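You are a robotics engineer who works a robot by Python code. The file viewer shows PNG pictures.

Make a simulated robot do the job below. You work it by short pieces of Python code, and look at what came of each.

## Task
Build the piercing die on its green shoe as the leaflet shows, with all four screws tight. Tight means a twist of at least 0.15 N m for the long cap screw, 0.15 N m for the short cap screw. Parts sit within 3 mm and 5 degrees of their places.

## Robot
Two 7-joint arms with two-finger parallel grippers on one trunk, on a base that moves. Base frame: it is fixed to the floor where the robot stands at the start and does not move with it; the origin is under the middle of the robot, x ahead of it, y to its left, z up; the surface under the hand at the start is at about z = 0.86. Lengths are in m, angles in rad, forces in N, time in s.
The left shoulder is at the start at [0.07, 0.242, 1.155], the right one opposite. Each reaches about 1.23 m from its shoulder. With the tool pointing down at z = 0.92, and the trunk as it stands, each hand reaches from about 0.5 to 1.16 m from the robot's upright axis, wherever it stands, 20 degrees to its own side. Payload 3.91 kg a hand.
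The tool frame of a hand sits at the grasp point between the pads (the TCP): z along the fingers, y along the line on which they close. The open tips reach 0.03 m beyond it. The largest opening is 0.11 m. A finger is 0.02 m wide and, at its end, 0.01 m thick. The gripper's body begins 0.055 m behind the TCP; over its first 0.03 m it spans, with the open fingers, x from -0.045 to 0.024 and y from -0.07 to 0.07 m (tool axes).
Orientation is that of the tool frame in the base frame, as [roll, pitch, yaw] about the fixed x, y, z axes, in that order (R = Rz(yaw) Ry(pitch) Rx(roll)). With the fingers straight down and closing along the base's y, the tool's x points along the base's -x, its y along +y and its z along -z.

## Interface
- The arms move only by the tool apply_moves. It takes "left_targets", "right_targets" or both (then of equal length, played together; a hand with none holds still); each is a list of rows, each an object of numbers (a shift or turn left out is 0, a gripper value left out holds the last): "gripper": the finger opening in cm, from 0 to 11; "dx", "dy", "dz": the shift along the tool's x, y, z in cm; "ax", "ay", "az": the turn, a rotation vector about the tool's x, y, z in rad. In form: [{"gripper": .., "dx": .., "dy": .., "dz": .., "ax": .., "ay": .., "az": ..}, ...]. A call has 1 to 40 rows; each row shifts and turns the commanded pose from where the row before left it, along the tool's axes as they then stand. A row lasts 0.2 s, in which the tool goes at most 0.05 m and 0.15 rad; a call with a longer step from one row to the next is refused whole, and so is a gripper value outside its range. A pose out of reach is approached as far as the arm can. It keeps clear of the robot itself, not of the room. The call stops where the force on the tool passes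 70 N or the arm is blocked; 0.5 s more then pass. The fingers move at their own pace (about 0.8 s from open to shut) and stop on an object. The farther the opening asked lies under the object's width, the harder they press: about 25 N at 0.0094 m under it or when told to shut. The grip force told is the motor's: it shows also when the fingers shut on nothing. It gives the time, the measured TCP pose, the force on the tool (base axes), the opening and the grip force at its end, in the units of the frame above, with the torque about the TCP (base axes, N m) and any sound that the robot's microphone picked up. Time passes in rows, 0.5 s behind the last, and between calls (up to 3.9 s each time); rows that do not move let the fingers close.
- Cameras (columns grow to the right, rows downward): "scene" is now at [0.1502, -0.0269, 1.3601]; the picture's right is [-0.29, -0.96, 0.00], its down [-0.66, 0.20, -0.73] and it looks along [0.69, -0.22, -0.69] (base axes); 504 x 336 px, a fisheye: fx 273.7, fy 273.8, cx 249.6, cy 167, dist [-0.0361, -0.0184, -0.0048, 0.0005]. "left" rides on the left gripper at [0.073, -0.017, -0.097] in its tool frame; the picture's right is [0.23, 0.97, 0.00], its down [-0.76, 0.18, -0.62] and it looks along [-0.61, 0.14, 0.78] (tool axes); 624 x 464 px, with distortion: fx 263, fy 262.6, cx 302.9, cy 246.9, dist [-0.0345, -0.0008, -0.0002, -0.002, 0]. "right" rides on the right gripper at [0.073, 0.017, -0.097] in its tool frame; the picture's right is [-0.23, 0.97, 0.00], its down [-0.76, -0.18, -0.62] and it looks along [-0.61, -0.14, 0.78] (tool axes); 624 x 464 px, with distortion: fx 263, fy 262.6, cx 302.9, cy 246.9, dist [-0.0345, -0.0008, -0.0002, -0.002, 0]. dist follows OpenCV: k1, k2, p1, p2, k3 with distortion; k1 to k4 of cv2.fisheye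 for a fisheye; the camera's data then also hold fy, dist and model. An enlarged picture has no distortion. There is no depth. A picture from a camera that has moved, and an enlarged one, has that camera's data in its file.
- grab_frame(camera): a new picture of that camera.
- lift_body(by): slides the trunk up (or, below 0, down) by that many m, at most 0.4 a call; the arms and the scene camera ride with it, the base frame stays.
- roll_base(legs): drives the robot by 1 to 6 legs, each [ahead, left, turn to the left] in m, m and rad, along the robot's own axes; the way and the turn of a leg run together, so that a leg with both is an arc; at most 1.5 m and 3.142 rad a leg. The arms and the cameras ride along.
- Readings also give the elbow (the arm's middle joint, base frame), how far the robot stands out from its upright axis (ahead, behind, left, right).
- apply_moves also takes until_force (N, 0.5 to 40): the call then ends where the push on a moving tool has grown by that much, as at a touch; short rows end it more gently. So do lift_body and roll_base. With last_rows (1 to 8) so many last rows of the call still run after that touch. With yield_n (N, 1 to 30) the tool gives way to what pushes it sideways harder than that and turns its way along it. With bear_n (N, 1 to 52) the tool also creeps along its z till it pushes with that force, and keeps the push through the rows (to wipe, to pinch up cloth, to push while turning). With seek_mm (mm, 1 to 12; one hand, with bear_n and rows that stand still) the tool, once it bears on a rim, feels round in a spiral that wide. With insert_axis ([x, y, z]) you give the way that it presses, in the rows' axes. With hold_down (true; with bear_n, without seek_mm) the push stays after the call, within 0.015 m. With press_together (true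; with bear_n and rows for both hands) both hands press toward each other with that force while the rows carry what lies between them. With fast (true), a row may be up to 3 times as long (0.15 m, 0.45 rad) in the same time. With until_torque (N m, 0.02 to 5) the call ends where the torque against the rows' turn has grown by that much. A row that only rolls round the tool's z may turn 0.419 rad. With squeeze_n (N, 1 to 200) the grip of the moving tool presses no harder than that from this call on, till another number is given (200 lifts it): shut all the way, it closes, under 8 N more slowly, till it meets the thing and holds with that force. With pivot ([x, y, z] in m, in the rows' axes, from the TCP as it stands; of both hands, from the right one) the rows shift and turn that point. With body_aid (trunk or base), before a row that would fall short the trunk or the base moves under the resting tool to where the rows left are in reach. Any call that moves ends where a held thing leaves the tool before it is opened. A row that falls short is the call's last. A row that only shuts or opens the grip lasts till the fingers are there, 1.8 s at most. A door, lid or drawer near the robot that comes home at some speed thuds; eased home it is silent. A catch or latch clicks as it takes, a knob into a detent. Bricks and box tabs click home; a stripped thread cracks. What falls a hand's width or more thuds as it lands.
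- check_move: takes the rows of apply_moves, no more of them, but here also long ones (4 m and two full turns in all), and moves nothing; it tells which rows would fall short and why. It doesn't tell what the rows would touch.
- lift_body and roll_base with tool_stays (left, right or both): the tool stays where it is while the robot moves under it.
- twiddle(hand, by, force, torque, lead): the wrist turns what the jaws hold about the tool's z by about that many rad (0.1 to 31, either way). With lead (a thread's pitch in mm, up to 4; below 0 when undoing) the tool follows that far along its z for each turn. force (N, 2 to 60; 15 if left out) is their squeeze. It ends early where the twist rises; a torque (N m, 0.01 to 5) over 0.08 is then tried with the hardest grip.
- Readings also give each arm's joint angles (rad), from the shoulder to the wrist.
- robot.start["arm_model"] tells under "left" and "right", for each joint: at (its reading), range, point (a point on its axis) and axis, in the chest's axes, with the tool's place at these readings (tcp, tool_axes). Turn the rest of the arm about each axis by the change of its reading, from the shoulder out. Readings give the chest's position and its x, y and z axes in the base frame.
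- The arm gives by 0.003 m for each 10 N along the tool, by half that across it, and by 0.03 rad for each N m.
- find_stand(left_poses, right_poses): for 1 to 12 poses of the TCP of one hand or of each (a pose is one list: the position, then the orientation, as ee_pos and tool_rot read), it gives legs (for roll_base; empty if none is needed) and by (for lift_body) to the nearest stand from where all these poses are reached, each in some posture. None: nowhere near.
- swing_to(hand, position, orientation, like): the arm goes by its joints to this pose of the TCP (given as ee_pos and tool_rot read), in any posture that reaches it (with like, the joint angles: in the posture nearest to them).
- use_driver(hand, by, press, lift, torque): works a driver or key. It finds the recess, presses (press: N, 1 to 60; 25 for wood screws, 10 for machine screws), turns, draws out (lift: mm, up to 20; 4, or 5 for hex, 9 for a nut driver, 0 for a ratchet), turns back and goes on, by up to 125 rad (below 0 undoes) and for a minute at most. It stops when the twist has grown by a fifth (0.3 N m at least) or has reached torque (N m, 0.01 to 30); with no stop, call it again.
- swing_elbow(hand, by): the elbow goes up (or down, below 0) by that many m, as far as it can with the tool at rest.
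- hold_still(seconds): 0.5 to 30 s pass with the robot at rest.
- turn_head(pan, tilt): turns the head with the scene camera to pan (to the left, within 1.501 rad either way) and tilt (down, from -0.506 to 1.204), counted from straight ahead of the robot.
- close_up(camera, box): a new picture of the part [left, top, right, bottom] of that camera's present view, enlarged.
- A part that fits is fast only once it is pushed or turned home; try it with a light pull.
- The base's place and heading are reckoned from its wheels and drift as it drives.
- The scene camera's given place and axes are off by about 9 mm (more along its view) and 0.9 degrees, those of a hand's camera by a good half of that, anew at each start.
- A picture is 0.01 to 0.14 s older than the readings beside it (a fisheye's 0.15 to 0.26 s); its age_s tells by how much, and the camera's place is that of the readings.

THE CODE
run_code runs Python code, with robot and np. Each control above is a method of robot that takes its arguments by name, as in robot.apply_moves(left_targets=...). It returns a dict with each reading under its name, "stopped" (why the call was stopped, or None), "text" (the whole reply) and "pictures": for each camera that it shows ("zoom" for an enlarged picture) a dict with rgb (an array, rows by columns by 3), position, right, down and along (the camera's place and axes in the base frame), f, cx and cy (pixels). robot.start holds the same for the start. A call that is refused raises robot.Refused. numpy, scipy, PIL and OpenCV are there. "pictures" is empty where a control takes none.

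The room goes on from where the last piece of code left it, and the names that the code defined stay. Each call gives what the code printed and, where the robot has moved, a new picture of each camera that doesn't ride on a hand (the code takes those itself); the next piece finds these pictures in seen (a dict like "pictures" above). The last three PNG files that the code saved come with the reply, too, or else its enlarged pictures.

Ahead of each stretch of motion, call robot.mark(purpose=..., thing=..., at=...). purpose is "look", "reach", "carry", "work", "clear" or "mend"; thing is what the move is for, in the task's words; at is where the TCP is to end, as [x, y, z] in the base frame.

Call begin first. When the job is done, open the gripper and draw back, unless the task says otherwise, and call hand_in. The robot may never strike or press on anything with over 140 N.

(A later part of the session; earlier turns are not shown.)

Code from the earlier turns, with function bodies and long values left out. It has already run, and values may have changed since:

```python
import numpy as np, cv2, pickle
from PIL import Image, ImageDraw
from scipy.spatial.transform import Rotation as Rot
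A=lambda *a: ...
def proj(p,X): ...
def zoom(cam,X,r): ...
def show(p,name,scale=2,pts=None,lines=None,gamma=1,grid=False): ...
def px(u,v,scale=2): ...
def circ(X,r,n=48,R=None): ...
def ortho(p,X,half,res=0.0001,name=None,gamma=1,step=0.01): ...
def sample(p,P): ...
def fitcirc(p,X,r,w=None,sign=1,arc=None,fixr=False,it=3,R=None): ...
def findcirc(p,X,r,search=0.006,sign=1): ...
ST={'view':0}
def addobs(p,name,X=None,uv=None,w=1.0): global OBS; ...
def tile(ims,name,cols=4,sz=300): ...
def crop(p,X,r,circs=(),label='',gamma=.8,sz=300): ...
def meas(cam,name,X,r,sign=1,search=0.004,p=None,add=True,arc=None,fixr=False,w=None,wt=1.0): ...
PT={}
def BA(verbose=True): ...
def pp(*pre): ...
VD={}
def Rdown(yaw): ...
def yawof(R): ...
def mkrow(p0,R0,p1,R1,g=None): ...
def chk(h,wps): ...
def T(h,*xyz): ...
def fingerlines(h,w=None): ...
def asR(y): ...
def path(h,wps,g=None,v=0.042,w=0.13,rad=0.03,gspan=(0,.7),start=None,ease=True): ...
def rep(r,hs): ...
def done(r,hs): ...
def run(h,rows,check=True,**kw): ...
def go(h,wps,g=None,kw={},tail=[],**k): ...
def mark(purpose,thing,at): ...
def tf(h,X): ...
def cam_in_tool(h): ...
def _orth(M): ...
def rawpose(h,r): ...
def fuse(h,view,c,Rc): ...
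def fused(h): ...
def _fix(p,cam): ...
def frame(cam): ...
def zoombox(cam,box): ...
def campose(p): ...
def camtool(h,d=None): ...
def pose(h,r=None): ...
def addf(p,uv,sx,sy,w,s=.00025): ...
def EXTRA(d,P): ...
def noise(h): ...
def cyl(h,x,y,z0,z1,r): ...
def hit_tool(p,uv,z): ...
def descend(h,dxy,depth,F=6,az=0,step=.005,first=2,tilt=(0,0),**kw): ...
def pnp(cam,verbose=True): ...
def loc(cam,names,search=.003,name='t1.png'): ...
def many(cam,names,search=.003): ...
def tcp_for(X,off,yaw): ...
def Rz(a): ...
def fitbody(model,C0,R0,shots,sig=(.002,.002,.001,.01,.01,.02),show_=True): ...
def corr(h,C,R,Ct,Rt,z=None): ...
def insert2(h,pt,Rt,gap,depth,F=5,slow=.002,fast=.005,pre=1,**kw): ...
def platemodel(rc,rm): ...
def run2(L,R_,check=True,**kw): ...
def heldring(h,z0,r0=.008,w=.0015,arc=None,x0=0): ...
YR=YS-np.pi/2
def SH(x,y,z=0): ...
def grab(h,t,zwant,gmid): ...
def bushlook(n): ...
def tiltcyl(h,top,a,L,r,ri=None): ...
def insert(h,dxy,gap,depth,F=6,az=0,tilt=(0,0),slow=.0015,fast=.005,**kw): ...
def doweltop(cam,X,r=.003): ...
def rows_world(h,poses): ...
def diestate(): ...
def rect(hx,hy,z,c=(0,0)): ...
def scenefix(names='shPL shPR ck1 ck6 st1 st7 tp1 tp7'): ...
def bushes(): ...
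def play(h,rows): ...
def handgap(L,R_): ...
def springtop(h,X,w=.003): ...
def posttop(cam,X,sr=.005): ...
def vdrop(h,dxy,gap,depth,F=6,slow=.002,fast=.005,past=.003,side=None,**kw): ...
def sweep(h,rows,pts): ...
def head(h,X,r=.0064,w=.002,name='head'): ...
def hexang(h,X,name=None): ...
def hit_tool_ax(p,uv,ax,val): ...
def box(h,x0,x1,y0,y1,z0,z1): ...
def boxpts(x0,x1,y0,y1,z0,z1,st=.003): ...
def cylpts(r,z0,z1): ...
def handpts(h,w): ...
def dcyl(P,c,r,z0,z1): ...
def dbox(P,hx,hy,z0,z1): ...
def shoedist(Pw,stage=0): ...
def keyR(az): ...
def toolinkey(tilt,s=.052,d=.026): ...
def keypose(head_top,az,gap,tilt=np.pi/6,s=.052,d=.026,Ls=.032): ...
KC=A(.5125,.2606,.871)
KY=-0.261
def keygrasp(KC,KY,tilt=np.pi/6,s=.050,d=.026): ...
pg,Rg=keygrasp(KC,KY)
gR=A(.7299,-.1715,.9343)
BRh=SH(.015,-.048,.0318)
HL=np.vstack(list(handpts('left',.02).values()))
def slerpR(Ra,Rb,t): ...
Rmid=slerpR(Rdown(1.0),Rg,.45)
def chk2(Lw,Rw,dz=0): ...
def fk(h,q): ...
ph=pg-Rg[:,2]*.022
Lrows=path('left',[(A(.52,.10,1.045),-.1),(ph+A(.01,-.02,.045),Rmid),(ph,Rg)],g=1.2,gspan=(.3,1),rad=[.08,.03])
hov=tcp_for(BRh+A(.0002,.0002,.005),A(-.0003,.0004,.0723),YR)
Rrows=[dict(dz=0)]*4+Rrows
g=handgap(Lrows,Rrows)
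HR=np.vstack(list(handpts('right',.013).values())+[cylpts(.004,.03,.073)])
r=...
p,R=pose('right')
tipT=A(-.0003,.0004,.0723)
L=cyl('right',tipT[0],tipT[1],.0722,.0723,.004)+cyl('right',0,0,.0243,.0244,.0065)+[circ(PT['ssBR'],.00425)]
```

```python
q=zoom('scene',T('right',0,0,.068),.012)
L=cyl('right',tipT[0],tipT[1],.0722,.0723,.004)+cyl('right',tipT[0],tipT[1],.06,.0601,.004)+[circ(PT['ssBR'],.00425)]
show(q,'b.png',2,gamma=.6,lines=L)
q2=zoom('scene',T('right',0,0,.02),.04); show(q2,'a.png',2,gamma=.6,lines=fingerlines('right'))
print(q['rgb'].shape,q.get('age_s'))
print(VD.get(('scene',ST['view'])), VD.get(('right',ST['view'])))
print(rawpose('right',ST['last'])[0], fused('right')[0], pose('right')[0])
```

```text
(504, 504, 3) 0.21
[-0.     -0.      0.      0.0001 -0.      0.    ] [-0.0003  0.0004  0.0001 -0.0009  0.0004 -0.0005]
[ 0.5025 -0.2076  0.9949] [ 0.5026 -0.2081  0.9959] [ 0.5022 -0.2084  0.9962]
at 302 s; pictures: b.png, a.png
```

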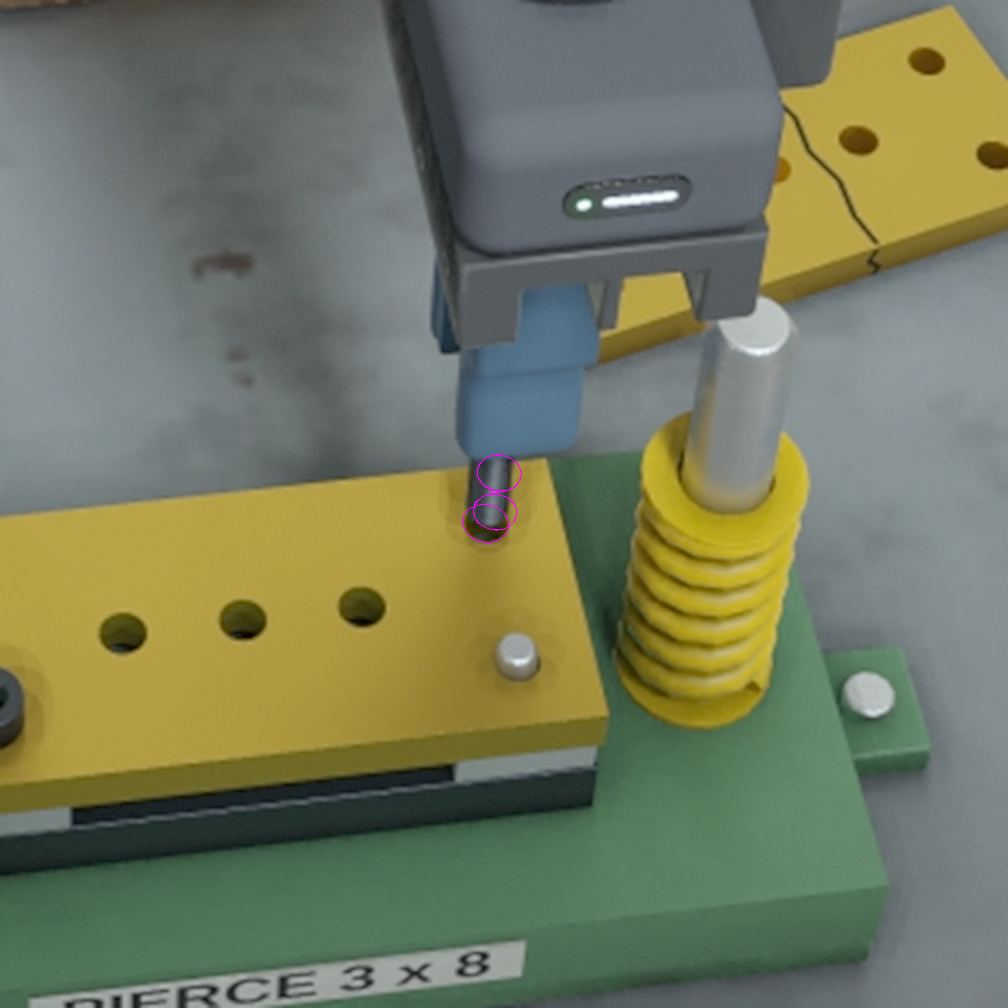

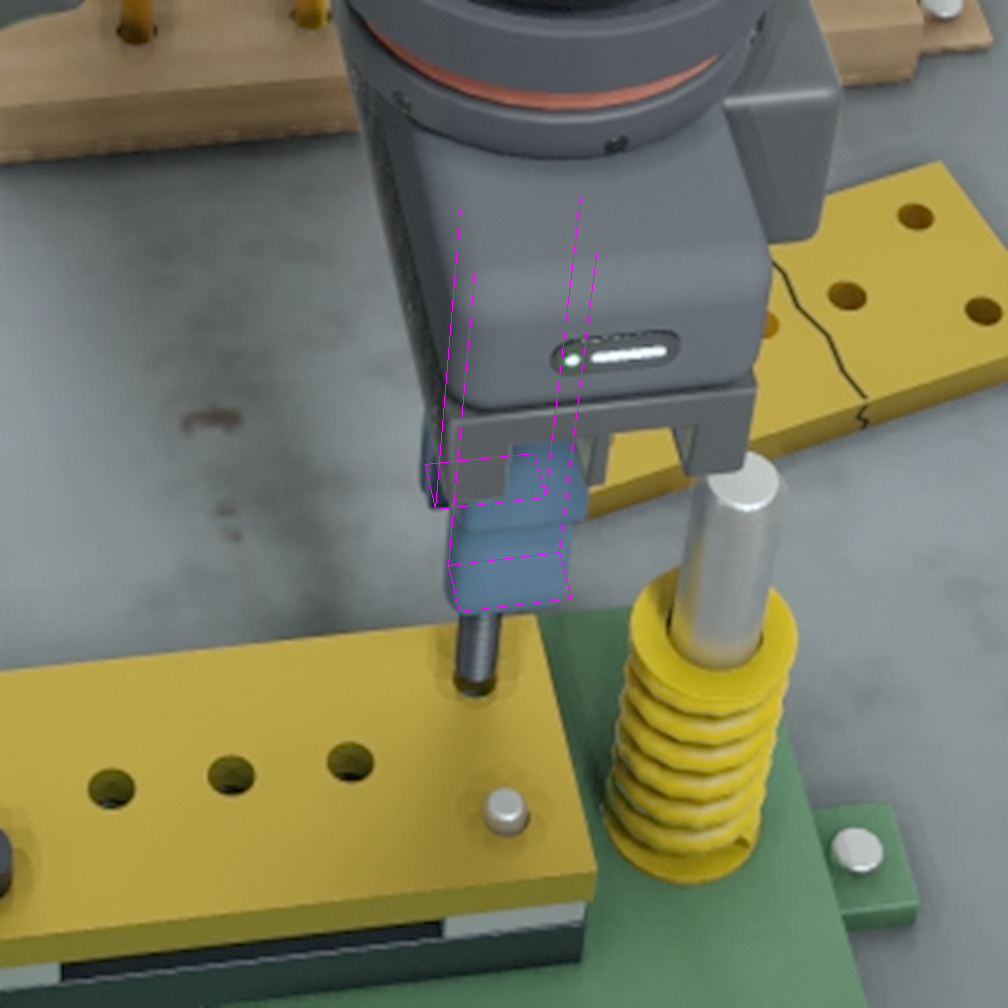

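```python
def settle(hs=('left','right')): return done(robot.hold_still(seconds=.5),list(hs))
settle()
loc('right','ssC1 ssC2 ssC3 ck1 ck2 ck6 ck7',name=None)
scenefix('ssC2 ssC3 ssC1 tp1 tp7 kh1 rk1')
print('hole in tool',tf('right',PT['ssBR'])*1000); p,R=pose('right'); print(p,R[:,2])
def cropshow(q,X,r,name,lines=(),gamma=.6,sz=900):
    c,R=campose(q); uv=proj(q,X)[0]; h=np.linalg.norm(proj(q,np.array(X)+r*R[:,0])[0]-uv)
    s=sz/(2*h); M=np.array([[s,0,sz/2-s*uv[0]],[0,s,sz/2-s*uv[1]]])
    a=cv2.warpAffine(np.asarray(q['rgb']).astype(np.uint8),M,(sz,sz),flags=cv2.INTER_CUBIC)
    im=Image.fromarray((255*(a/255.)**gamma).astype(np.uint8)); d=ImageDraw.Draw(im)
    for C in lines: d.line([tuple(x) for x in proj(q,np.array(C))*s+M[:,2]],fill=(255,0,255))
    if name: im.save(name)
    return im,(lambda u,v:(A(u,v)-M[:,2])/s)
L=cyl('right',tipT[0],tipT[1],.0722,.0723,.004)+cyl('right',tipT[0],tipT[1],.06,.0601,.004)+[circ(PT['ssBR'],.00425)]
q=zoom('scene',T('right',0,0,.068),.03); cropshow(q,T('right',0,0,.06),.02,'b.png',L+fingerlines('right'))
q2=zoom('right',T('right',0,0,.06),.02); cropshow(q2,T('right',0,0,.06),.014,'a.png',L)
```

```text
L p=[0.5016 0.315  0.9134] yaw=1.3086 lean=(0.4809,-0.1336) F=[0.1, 0.1, 0.1] M=[0.02, 0.0, 0.0] w=0.0117 gf=0.0 q=[ 0.94  1.39 -1.49  2.49 -2.56  1.04 -0.5 ]
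R p=[ 0.5024 -0.2074  0.995 ] yaw=-1.7556 lean=(-0.0005,-0.0060) F=[0.6, 0.1, 0.5] M=[-0.03, -0.04, 0.0] w=0.0123 gf=25.1 q=[ 1.13  1.03 -1.34  2.42 -1.84  1.64 -0.03]
  t=302.9 stopped=None {'left_mean force': [-0.09, -0.09, -0.35], 'right_mean force': [0.01, -0.16, -0.11]}
  ssC1 d=8.91 e=0.014 [0.45 0.36];  ssC2 d=8.91 e=0.014 [0.46 0.39];  ssC3 d=8.91 e=0.012 [0.45 0.4 ];  ck1 d=8.52 e=0.019 [0.2 0.5];  ck2 d=8.50 e=0.020 [0.15 0.59];  ck6 d=8.51 e=0.012 [0.26 0.34];  ck7 d=8.49 e=0.017 [0.26 0.44];
pnp right [-0.23  0.4   0.11 -0.51  0.39 -0.7 ] res mm {'ssC1': 0.01, 'ssC2': 0.02, 'ssC3': 0.02, 'ck1': 0.03, 'ck2': 0.06, 'ck6': 0.05, 'ck7': 0.03}
pnp scene [ 0.02 -0.05  0.    0.09  0.03  0.02] res mm {'ssC2': 0.04, 'ssC3': 0.01, 'ssC1': 0.02, 'tp1': 0.03, 'tp7': 0.07, 'rk1': 0.12}
hole in tool [ 0.9912  1.3667 76.9576]
[ 0.5022 -0.2082  0.9962] [ 0.0011 -0.0049 -1.    ]
at 303 s; pictures: scene, b.png, a.png
```

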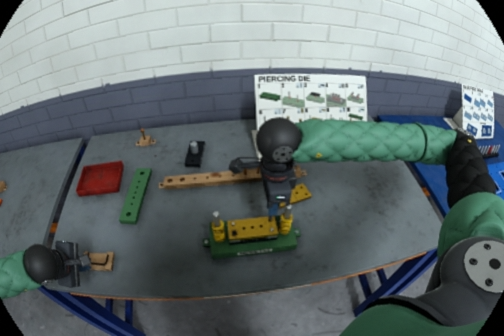

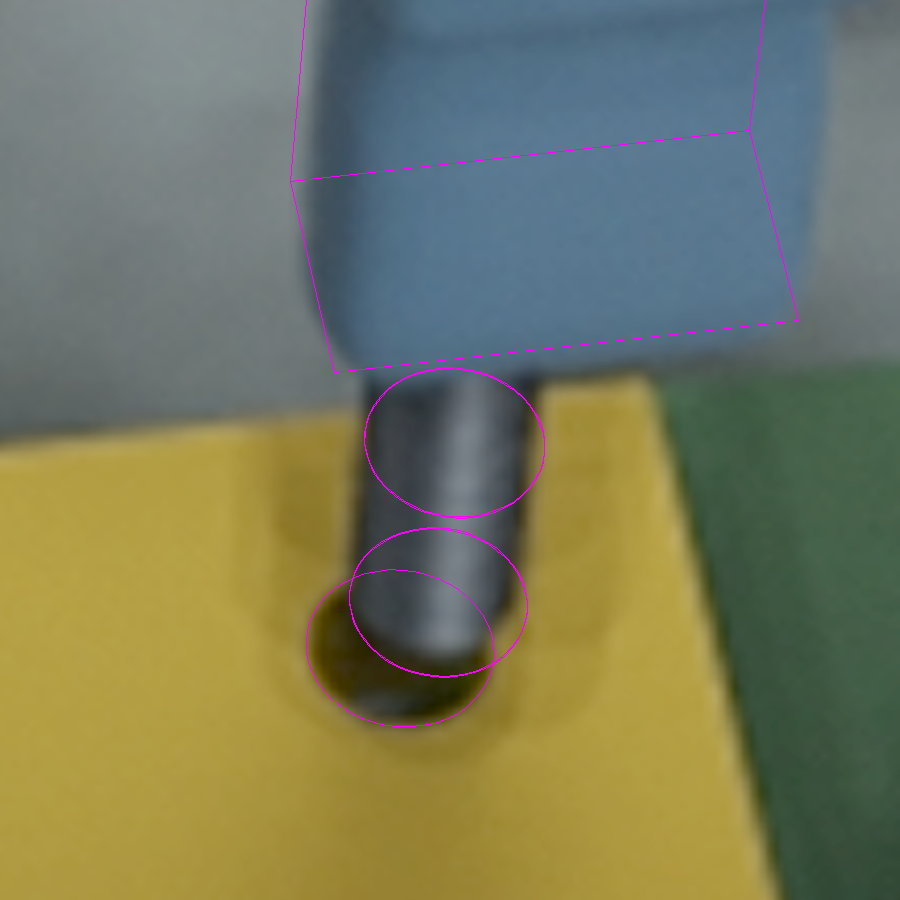

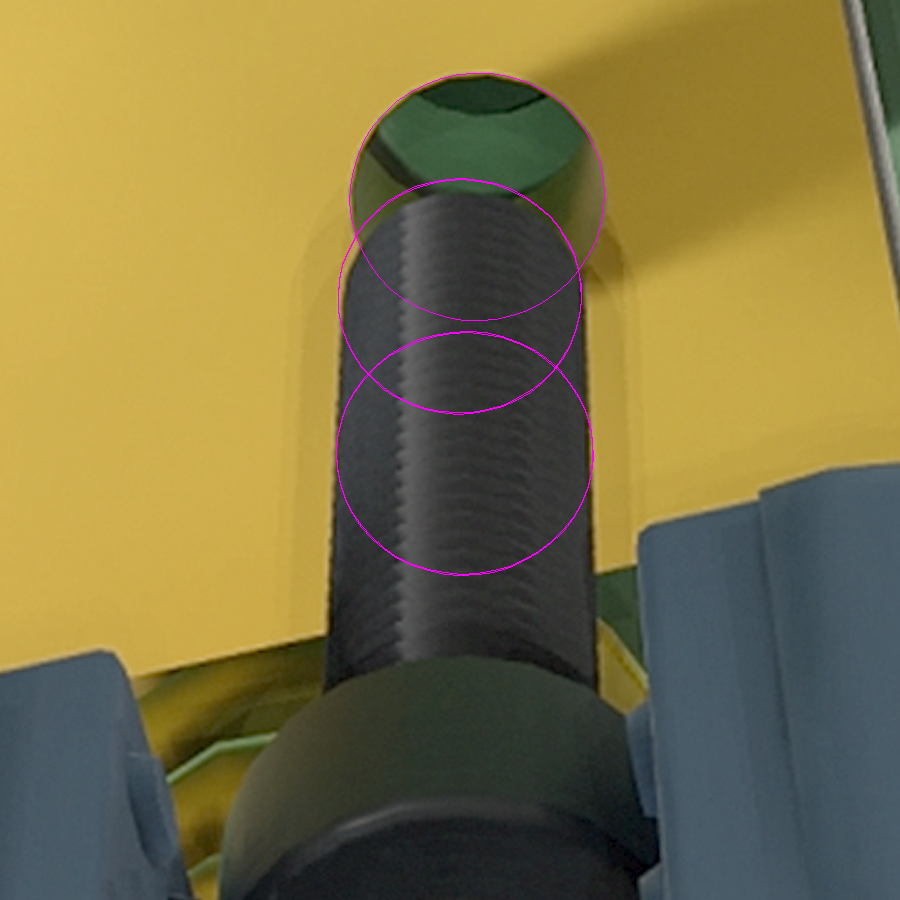

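```python
mark('carry','long cap screw (second)',BRh+A(0,0,.0723-.035))
r=vdrop('right',(.00125,.001),.0047,.036,F=6)
p,R=pose('right'); print('tip depth mm',(BRh[2]-(p[2]-.0723))*1000, tf('right',PT['ssBR'])*1000)
show(zoom('right',T('right',0,0,.035),.025),'a.png',1.5,gamma=.7)
```

```text
R p=[ 0.5039 -0.2082  0.9564] yaw=-1.7556 lean=(0.0018,-0.0044) F=[1.3, -0.4, 1.0] M=[0.01, -0.01, -0.03] w=0.0122 gf=24.8 q=[ 1.07  1.02 -1.38  2.39 -1.92  1.6  -0.05]
  t=306.4 stopped=stopped in row 13 (right hand): the force on the tool changed by as much as was asked; the commanded pose now lies on the row's line, as far along as the tool got {"right joints allow a turn about the tool's z of": [3.142, -2.967], 'stopped in row 13 (right hand)': "the force on the tool changed by as much as was asked; the commanded pose now lies on the row's line, as far along as the tool got"}
tip depth mm 34.58246805734122 [ 0.722  -0.5117 37.7169]
at 306 s; pictures: scene, a.png
```

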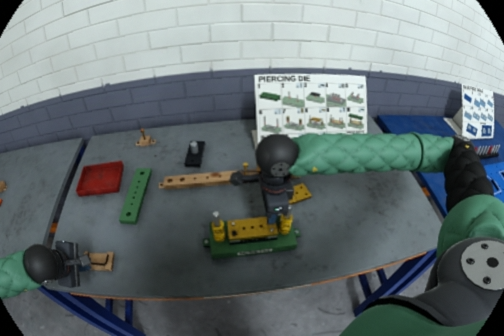

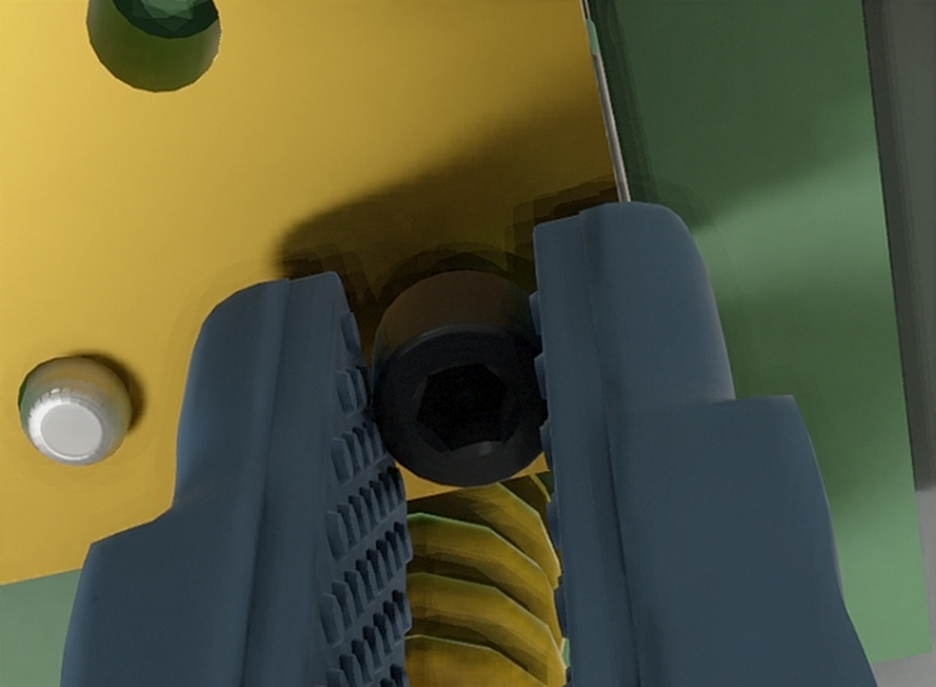

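```python
mark('work','long cap screw (back right): run down',BRh+A(0,0,.032))
r=done(robot.twiddle(hand='right',by=29,force=25,torque=.18,lead=1.25),['right'])
print(r['text'][-500:])
```

```text
R p=[ 0.5033 -0.206   0.9527] yaw=1.7156 lean=(0.0044,-0.0054) F=[0.5, 0.1, -1.0] M=[0.02, -0.01, 0.03] w=0.0208 gf=0.0 q=[ 0.49  0.81 -0.71  2.39 -2.11  1.99  2.57]
  t=370.6 stopped=None {'left_mean force': [0.05, -0.25, 0.08], 'right_mean force': [0.1, -0.27, 0.3], 'fingers rolled': 21.642, 'strokes': 8}
_moment: [0.02, -0.01, 0.03]
right_gripper_width: 0.0208
right_grip_force: 0.0
right_joint angles: [0.489, 0.808, -0.707, 2.389, -2.108, 1.991, 2.573]
right_elbow: [0.2783, -0.6184, 0.9601]
trunk travel left (down, up): [-0.738, 0.202]
robot x, y, heading: [0.0004, 0.0019, 0.0]
stands out: [0.565, 0.27, 0.85, 0.711]
chest position: [0.0071, 0.0009, 1.292]
chest axes: [[1.0, 0.0, -0.0058], [0.0, 1.0, -0.0012], [0.0058, 0.0012, 1.0]]
head pan, tilt: [-0.298, 0.75]
fingers rolled: 21.642
strokes: 8
at 371 s; pictures: scene
```

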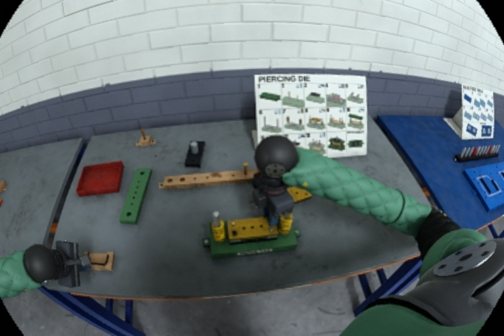

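```python
loc('right','ssC1 ssC2 ssC3 ck1 ck2 ck6 ck7 rk2',name=None)
X=BRh+A(0,0,.0095)
q=zoom('right',X,.015)
o=fitcirc(q,X,.0065,w=.002,sign=0); print(o,(o[0]-X)*1000, tf('right',o[0])*1000)
c,_=campose(q); d=(o[0]-c); 
# height at which the ray passes nearest the hole axis
t=((BRh-c)[:2]@d[:2])/(d[:2]@d[:2]); Xa=c+t*d; print('head top above stripper mm',(Xa[2]-BRh[2])*1000,(Xa-BRh)*1000)
cropshow(q,X,.014,'a.png',[circ(BRh,.0065),circ(BRh+A(0,0,.008),.0065)])
show(frame('right'),'b.png',1.6)
print(pose('right')[0])
```

```text
ssC1 REJ d=8.85 e=0.097 [-0.56  0.02];  ssC2 d=8.90 e=0.016 [-0.62  0.06];  ssC3 d=8.80 e=0.039 [-0.49  0.04];   ck1 unseen;   ck2 unseen;  ck6 d=8.53 e=0.013 [-0.26  0.15];  ck7 d=8.53 e=0.014 [-0.3   0.18];  rk2 d=9.40 e=0.025 [-0.04  0.8 ];
pnp right [-0.49  0.05  0.11  0.53 -0.28  1.52] res mm {'ssC2': 0.07, 'ssC3': 0.03, 'ck6': 0.03, 'ck7': 0.04, 'rk2': 0.08}
(array([ 0.5037, -0.2088,  0.9288]), np.float64(0.006392317674722387), 0.05190285050419474) [ 0.0244 -0.8466  0.    ] [ 1.7295  0.3386 24.6028]
head top above stripper mm 7.965339333329879 [ 0.0825 -0.0057  7.9653]
[ 0.5037 -0.2069  0.9534]
at 371 s; pictures: a.png, b.png
```

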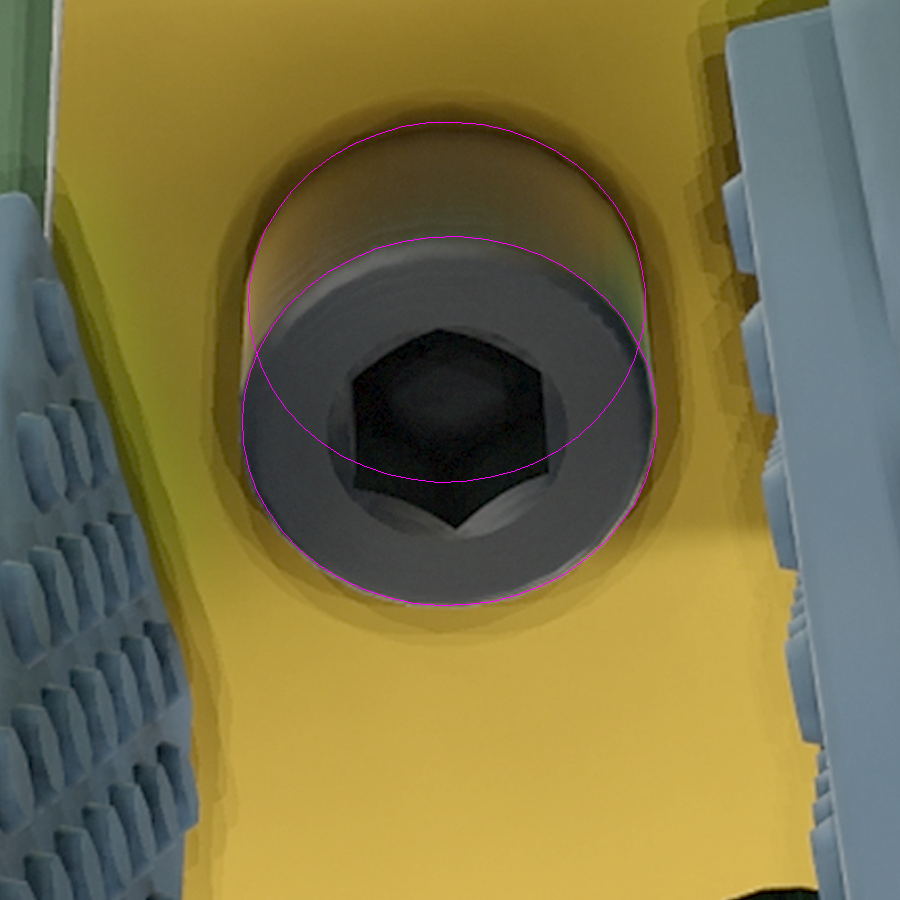

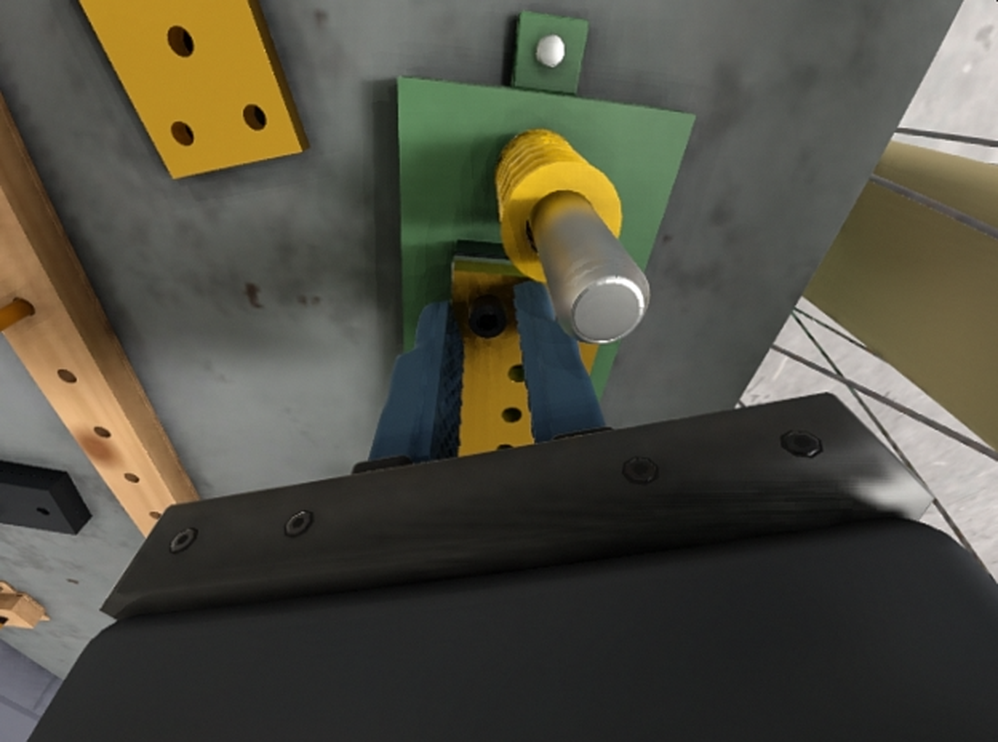

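```python
Xs=BRh+A(0,0,.008)
r0=hexang('right',Xs,'a.png')
p,R=pose('right'); p1=A(r0[0][0],r0[0][1],.9512)
mark('work','long cap screw (back right): tighten',p1)
r=run('right',[mkrow(p,R,p1,Rdown(yawof(R)),1.8),dict(az=0),dict(gripper=0.)],squeeze_n=200)
r=run('right',[dict(az=.1) for i in range(8)],until_torque=.16)
loc('right','ssC1 ssC2 ssC3 ck1 ck2 ck6 ck7 rk2',name=None)
r1=hexang('right',Xs,'b.png')
```

```text
R p=[ 0.5042 -0.2071  0.952 ] yaw=1.7166 lean=(-0.0029,0.0087) F=[1.4, 1.9, -0.6] M=[0.1, -0.12, 0.0] w=0.0117 gf=24.8 q=[ 0.5   0.83 -0.72  2.39 -2.09  1.95  2.58]
  t=371.9 stopped=None {'left_mean force': [-0.09, -0.13, -0.02], 'right_mean force': [0.67, 0.96, 0.09], "right joints allow a turn about the tool's z of": [0.349, -5.76]}
Traceback (most recent call last):
  File "code122", line 6, in <module>
    r=run('right',[dict(az=.1) for i in range(8)],until_torque=.16)
RuntimeError: right hand would fall short: row 6, 7, 8 (row 6: joint 6, 7 at its end (1 is at the shoulder); short by 0.001 m and 0.087 rad; another posture of the arm reaches the last pose; with body_aid the robot looks for a place from which the rows are in reach)
at 372 s; pictures: scene, a.png
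```

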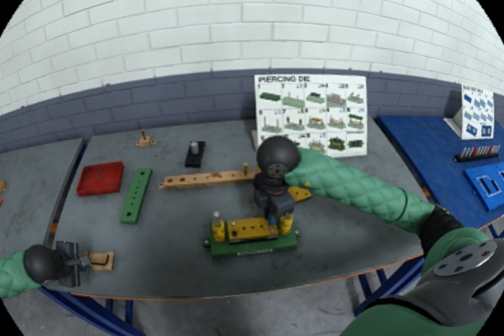

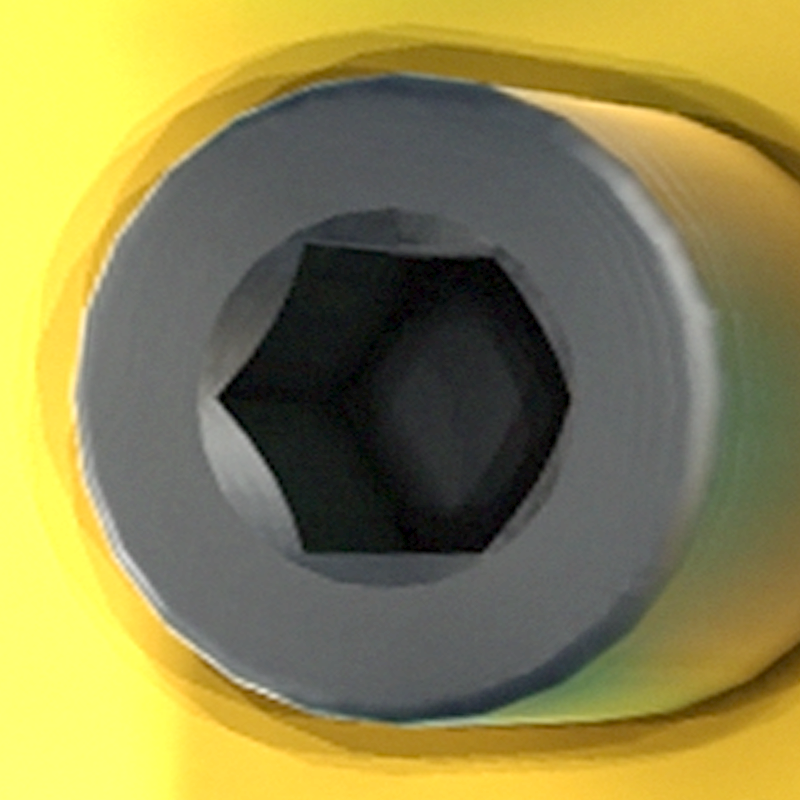

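```python
r=run('right',[dict(az=.06) for i in range(5)],until_torque=.16)
loc('right','ssC1 ssC2 ssC3 ck1 ck2 ck6 ck7 rk2',name=None)
r1=hexang('right',Xs,'b.png')
```

```text
R p=[ 0.5043 -0.2072  0.9519] yaw=1.4136 lean=(0.0006,0.0141) F=[3.3, 4.1, -0.6] M=[0.07, -0.04, 0.01] w=0.0117 gf=25.0 q=[ 0.56  0.87 -0.8   2.39 -2.06  1.89  2.91]
  t=373.3 stopped=None {"right joints allow a turn about the tool's z of": [0.175, -6.109]}
  ssC1 REJ d=5.39 e=0.236 [ 2.68 -1.29];  ssC2 REJ d=8.85 e=0.408 [ 0.64 -3.15];  ssC3 REJ d=7.46 e=0.276 [-3.05  1.41];   ck1 unseen;   ck2 unseen;  ck6 d=8.58 e=0.012 [0.64 0.78];  ck7 d=8.57 e=0.013 [0.43 0.82];  rk2 REJ d=9.88 e=0.406 [-2.38 -2.21];
pnp right [-0.07 -0.61 -0.16  1.13 -0.04  0.52] res mm {'ck6': 0.07, 'ck7': 0.06}
at 373 s; pictures: scene, b.png
```

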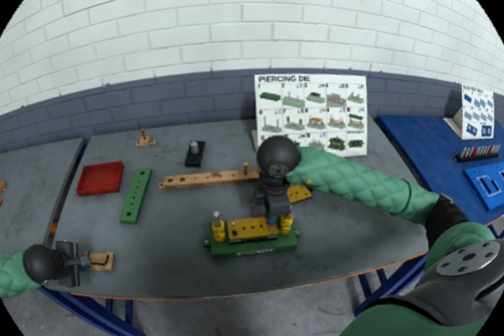

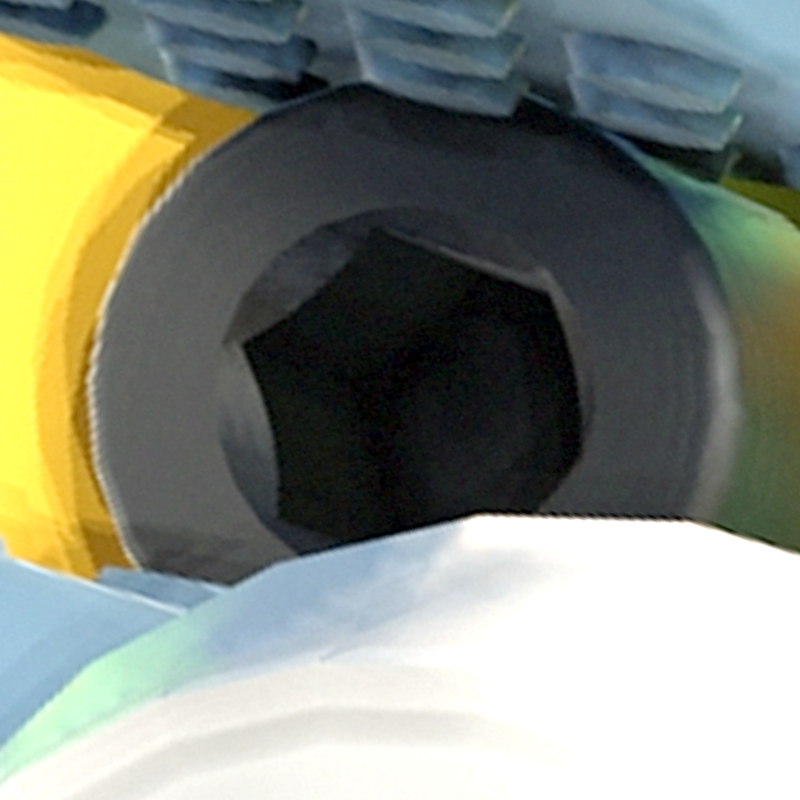

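```python
p,R=pose('right'); print(p,R[:,2],yawof(R))
mark('work','long cap screw (back right): tighten',A(BRh[0],BRh[1],.9515))
def turnback(h,ang,pt,w=2.0,frac=1.):
    p,R=pose(h); n=int(np.ceil(abs(ang)/.41)); y0=yawof(R)
    rows=[dict(gripper=w)]+[dict(az=-ang/n) for i in range(n)]
    R1=R@Rot.from_rotvec([0,0,-ang]).as_matrix()
    return rows,p,R1
rows,p,R1=turnback('right',2.85,None)
r=run('right',rows)
loc('right','ssC1 ssC2 ssC3 ck1 ck2 ck6 ck7 rk2',name=None)
r1=hexang('right',Xs,'a.png'); print(r1, tf('right',Xs)*1000, pose('right')[1][:,2], r['right_elbow'])
```

```text
[ 0.5033 -0.208   0.9517] [ 0.0004  0.0111 -0.9999] 1.4134363778502426
R p=[ 0.5043 -0.2084  0.9505] yaw=-2.0156 lean=(-0.0037,0.0029) F=[0.2, -0.8, -0.8] M=[-0.01, 0.02, 0.0] w=0.0199 gf=0.0 q=[ 0.86  0.99 -1.14  2.39 -1.97  1.7   0.16]
  t=376.0 stopped=None {"right joints allow a turn about the tool's z of": [2.967, -3.142]}
  ssC1 d=8.94 e=0.013 [ 0.25 -0.15];  ssC2 d=8.93 e=0.012 [ 0.34 -0.24];  ssC3 d=8.93 e=0.016 [ 0.38 -0.28];  ck1 d=8.50 e=0.016 [ 0.96 -0.13];  ck2 d=8.52 e=0.016 [ 0.95 -0.1 ];  ck6 d=8.53 e=0.015 [ 0.81 -0.14];  ck7 d=8.53 e=0.013 [ 0.75 -0.18];   rk2 unseen;
pnp right [-0.39 -0.15  0.27 -0.9  -1.31  1.56] res mm {'ssC1': 0.04, 'ssC2': 0.02, 'ssC3': 0.01, 'ck1': 0.06, 'ck2': 0.04, 'ck6': 0.03, 'ck7': 0.02}
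(array([ 0.5038, -0.2081,  0.9273]), np.float64(0.006479315808132816), 0.036819581460090234) [ 0.2817 -0.0667 23.4604] [-0.0027  0.0035 -1.    ] [0.3273, -0.6778, 1.09]
at 376 s; pictures: scene, a.png
```

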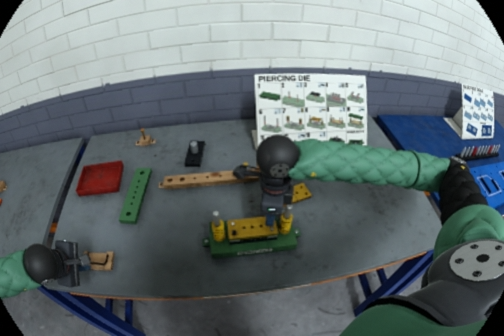

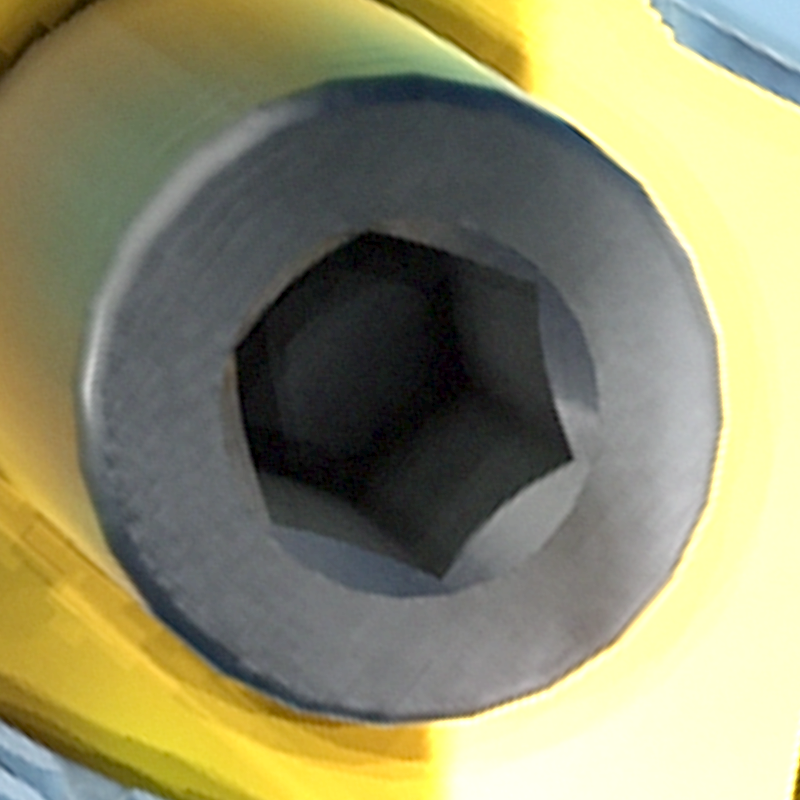

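```python
r=run('right',[dict(gripper=0.)])
r=run('right',[dict(az=2.618/10) for i in range(10)],until_torque=.16)
loc('right','ck6 ck7 rk2',name=None)
r1=hexang('right',Xs,'b.png'); print(r1)
```

```text
R p=[ 0.5046 -0.2084  0.9506] yaw=-2.0146 lean=(-0.0051,0.0024) F=[0.7, 0.6, -0.3] M=[0.01, 0.03, 0.0] w=0.0119 gf=24.8 q=[ 0.86  0.99 -1.14  2.39 -1.96  1.7   0.16]
  t=376.5 stopped=None {'left_mean force': [0.0, -0.16, 0.12], 'right_mean force': [0.21, 0.01, 0.22], "right joints allow a turn about the tool's z of": [2.967, -3.142]}
R p=[ 0.5046 -0.2084  0.9504] yaw=1.6426 lean=(-0.0023,0.0099) F=[1.7, 2.5, -1.1] M=[0.09, -0.06, 0.0] w=0.0117 gf=25.0 q=[ 0.65  0.92 -0.91  2.39 -2.02  1.82  2.72]
  t=378.9 stopped=None {"right joints allow a turn about the tool's z of": [0.349, -5.76]}
  ck6 d=8.53 e=0.015 [ 0.01 -0.43];  ck7 d=8.54 e=0.015 [-0.06 -0.34];  rk2 d=9.40 e=0.020 [0.39 0.04];
pnp right [-0.18  0.17  0.42  0.08  0.37  0.08] res mm {'ck6': 0.06, 'ck7': 0.03, 'rk2': 0.07}
(array([ 0.5039, -0.2081,  0.9273]), np.float64(0.006099526780868711), 0.08343995252739456)
at 379 s; pictures: scene, b.png
```

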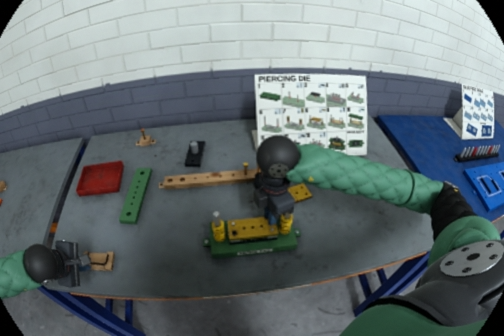

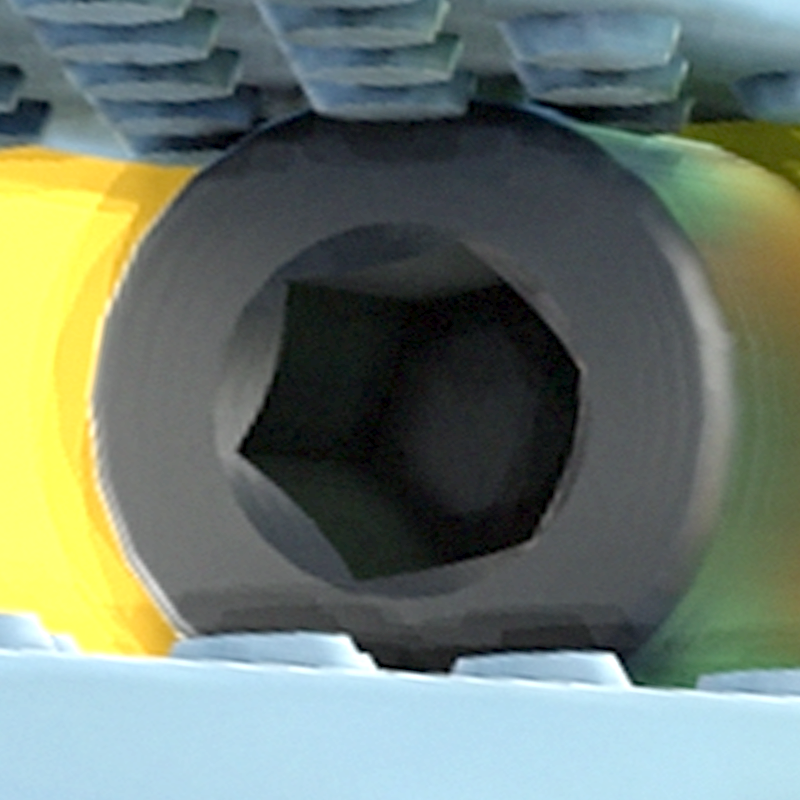

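```python
rows,p,R1=turnback('right',2.05,None)
r=run('right',rows+[dict(gripper=0.)])
r=run('right',[dict(az=1.571/9) for i in range(9)],until_torque=.16)
loc('right','ck1 ck2 ck6 ck7 rk2',name=None)
r1=hexang('right',Xs,'b.png'); print(r1)
```

```text
R p=[ 0.5051 -0.2081  0.9508] yaw=-2.5846 lean=(-0.0011,0.0094) F=[2.4, 2.1, -0.4] M=[0.03, -0.03, 0.05] w=0.0122 gf=25.5 q=[ 0.85  0.99 -1.14  2.39 -1.97  1.7   0.72]
  t=381.3 stopped=None {"right joints allow a turn about the tool's z of": [2.443, -3.84]}
R p=[ 0.5052 -0.2076  0.9515] yaw=2.1286 lean=(-0.0043,0.0079) F=[-0.9, -1.0, -0.6] M=[0.04, -0.02, 0.03] w=0.0117 gf=24.7 q=[ 0.7   0.94 -0.96  2.39 -2.    1.8   2.25]
  t=384.0 stopped=None {"right joints allow a turn about the tool's z of": [0.873, -5.411]}
   ck1 unseen;   ck2 unseen;  ck6 d=8.54 e=0.014 [ 1.14 -0.11];  ck7 d=8.55 e=0.012 [ 1.07 -0.06];   rk2 unseen;
pnp right [ 0.65  0.06  0.38 -0.5   1.11  0.57] res mm {'ck6': 0.03, 'ck7': 0.03}
(array([ 0.5043, -0.2079,  0.9273]), np.float64(0.006085238857760373), 0.16158315854973315)
at 384 s; pictures: scene, b.png
```

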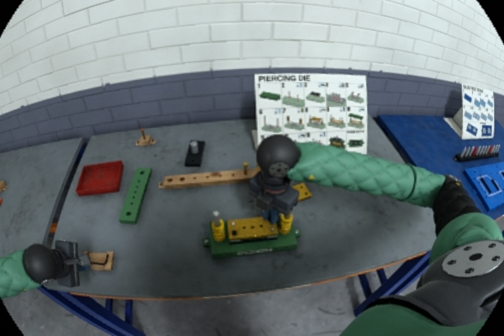

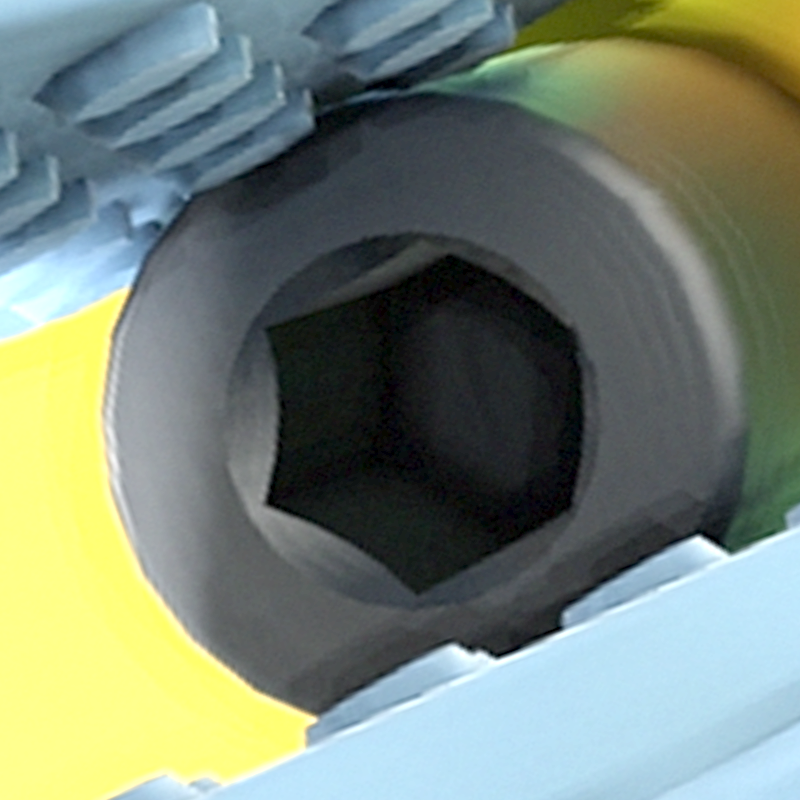

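```python
pl=frame('left'); 
def keylines(KC,K,Ls=.0325,Ll=.093,rb=.009):
    # hex bar edges of the two straight parts and the end faces; K columns: short leg, long leg, normal
    L=[]; rc=.003/np.cos(np.pi/6); an=np.arange(7)*np.pi/3
    hs=lambda x: np.array([KC+K@A(x,rc*np.cos(a),rc*np.sin(a)) for a in an])
    hl=lambda y: np.array([KC+K@A(rc*np.cos(a),y,rc*np.sin(a)) for a in an])
    L+=[hs(Ls),hl(Ll)]
    for i in range(6): L+=[[hs(rb)[i],hs(Ls)[i]],[hl(rb)[i],hl(Ll)[i]]]
    return L
show(pl,'a.png',2,gamma=.7,lines=keylines(KC,Rz(KY)))
q=zoom('left',KC+Rz(KY)@A(.012,.04,0),.05); show(q,'b.png',2,gamma=.55)
scenefix('ssC2 ssC3 ssC1 tp1 tp7 kh1 rk1 ck1 ck6')
qs=zoom('scene',KC+Rz(KY)@A(.012,.03,0),.05); show(qs,'c.png',2,gamma=.6,lines=keylines(KC,Rz(KY)))
```

```text
pnp scene [-0.06 -0.07  0.04  0.11 -0.09 -0.01] res mm {'ssC2': 0.14, 'ssC3': 0.23, 'ssC1': 0.08, 'tp1': 0.07, 'tp7': 0.14, 'rk1': 0.08, 'ck1': 0.11}
at 384 s; pictures: a.png, b.png, c.png
```

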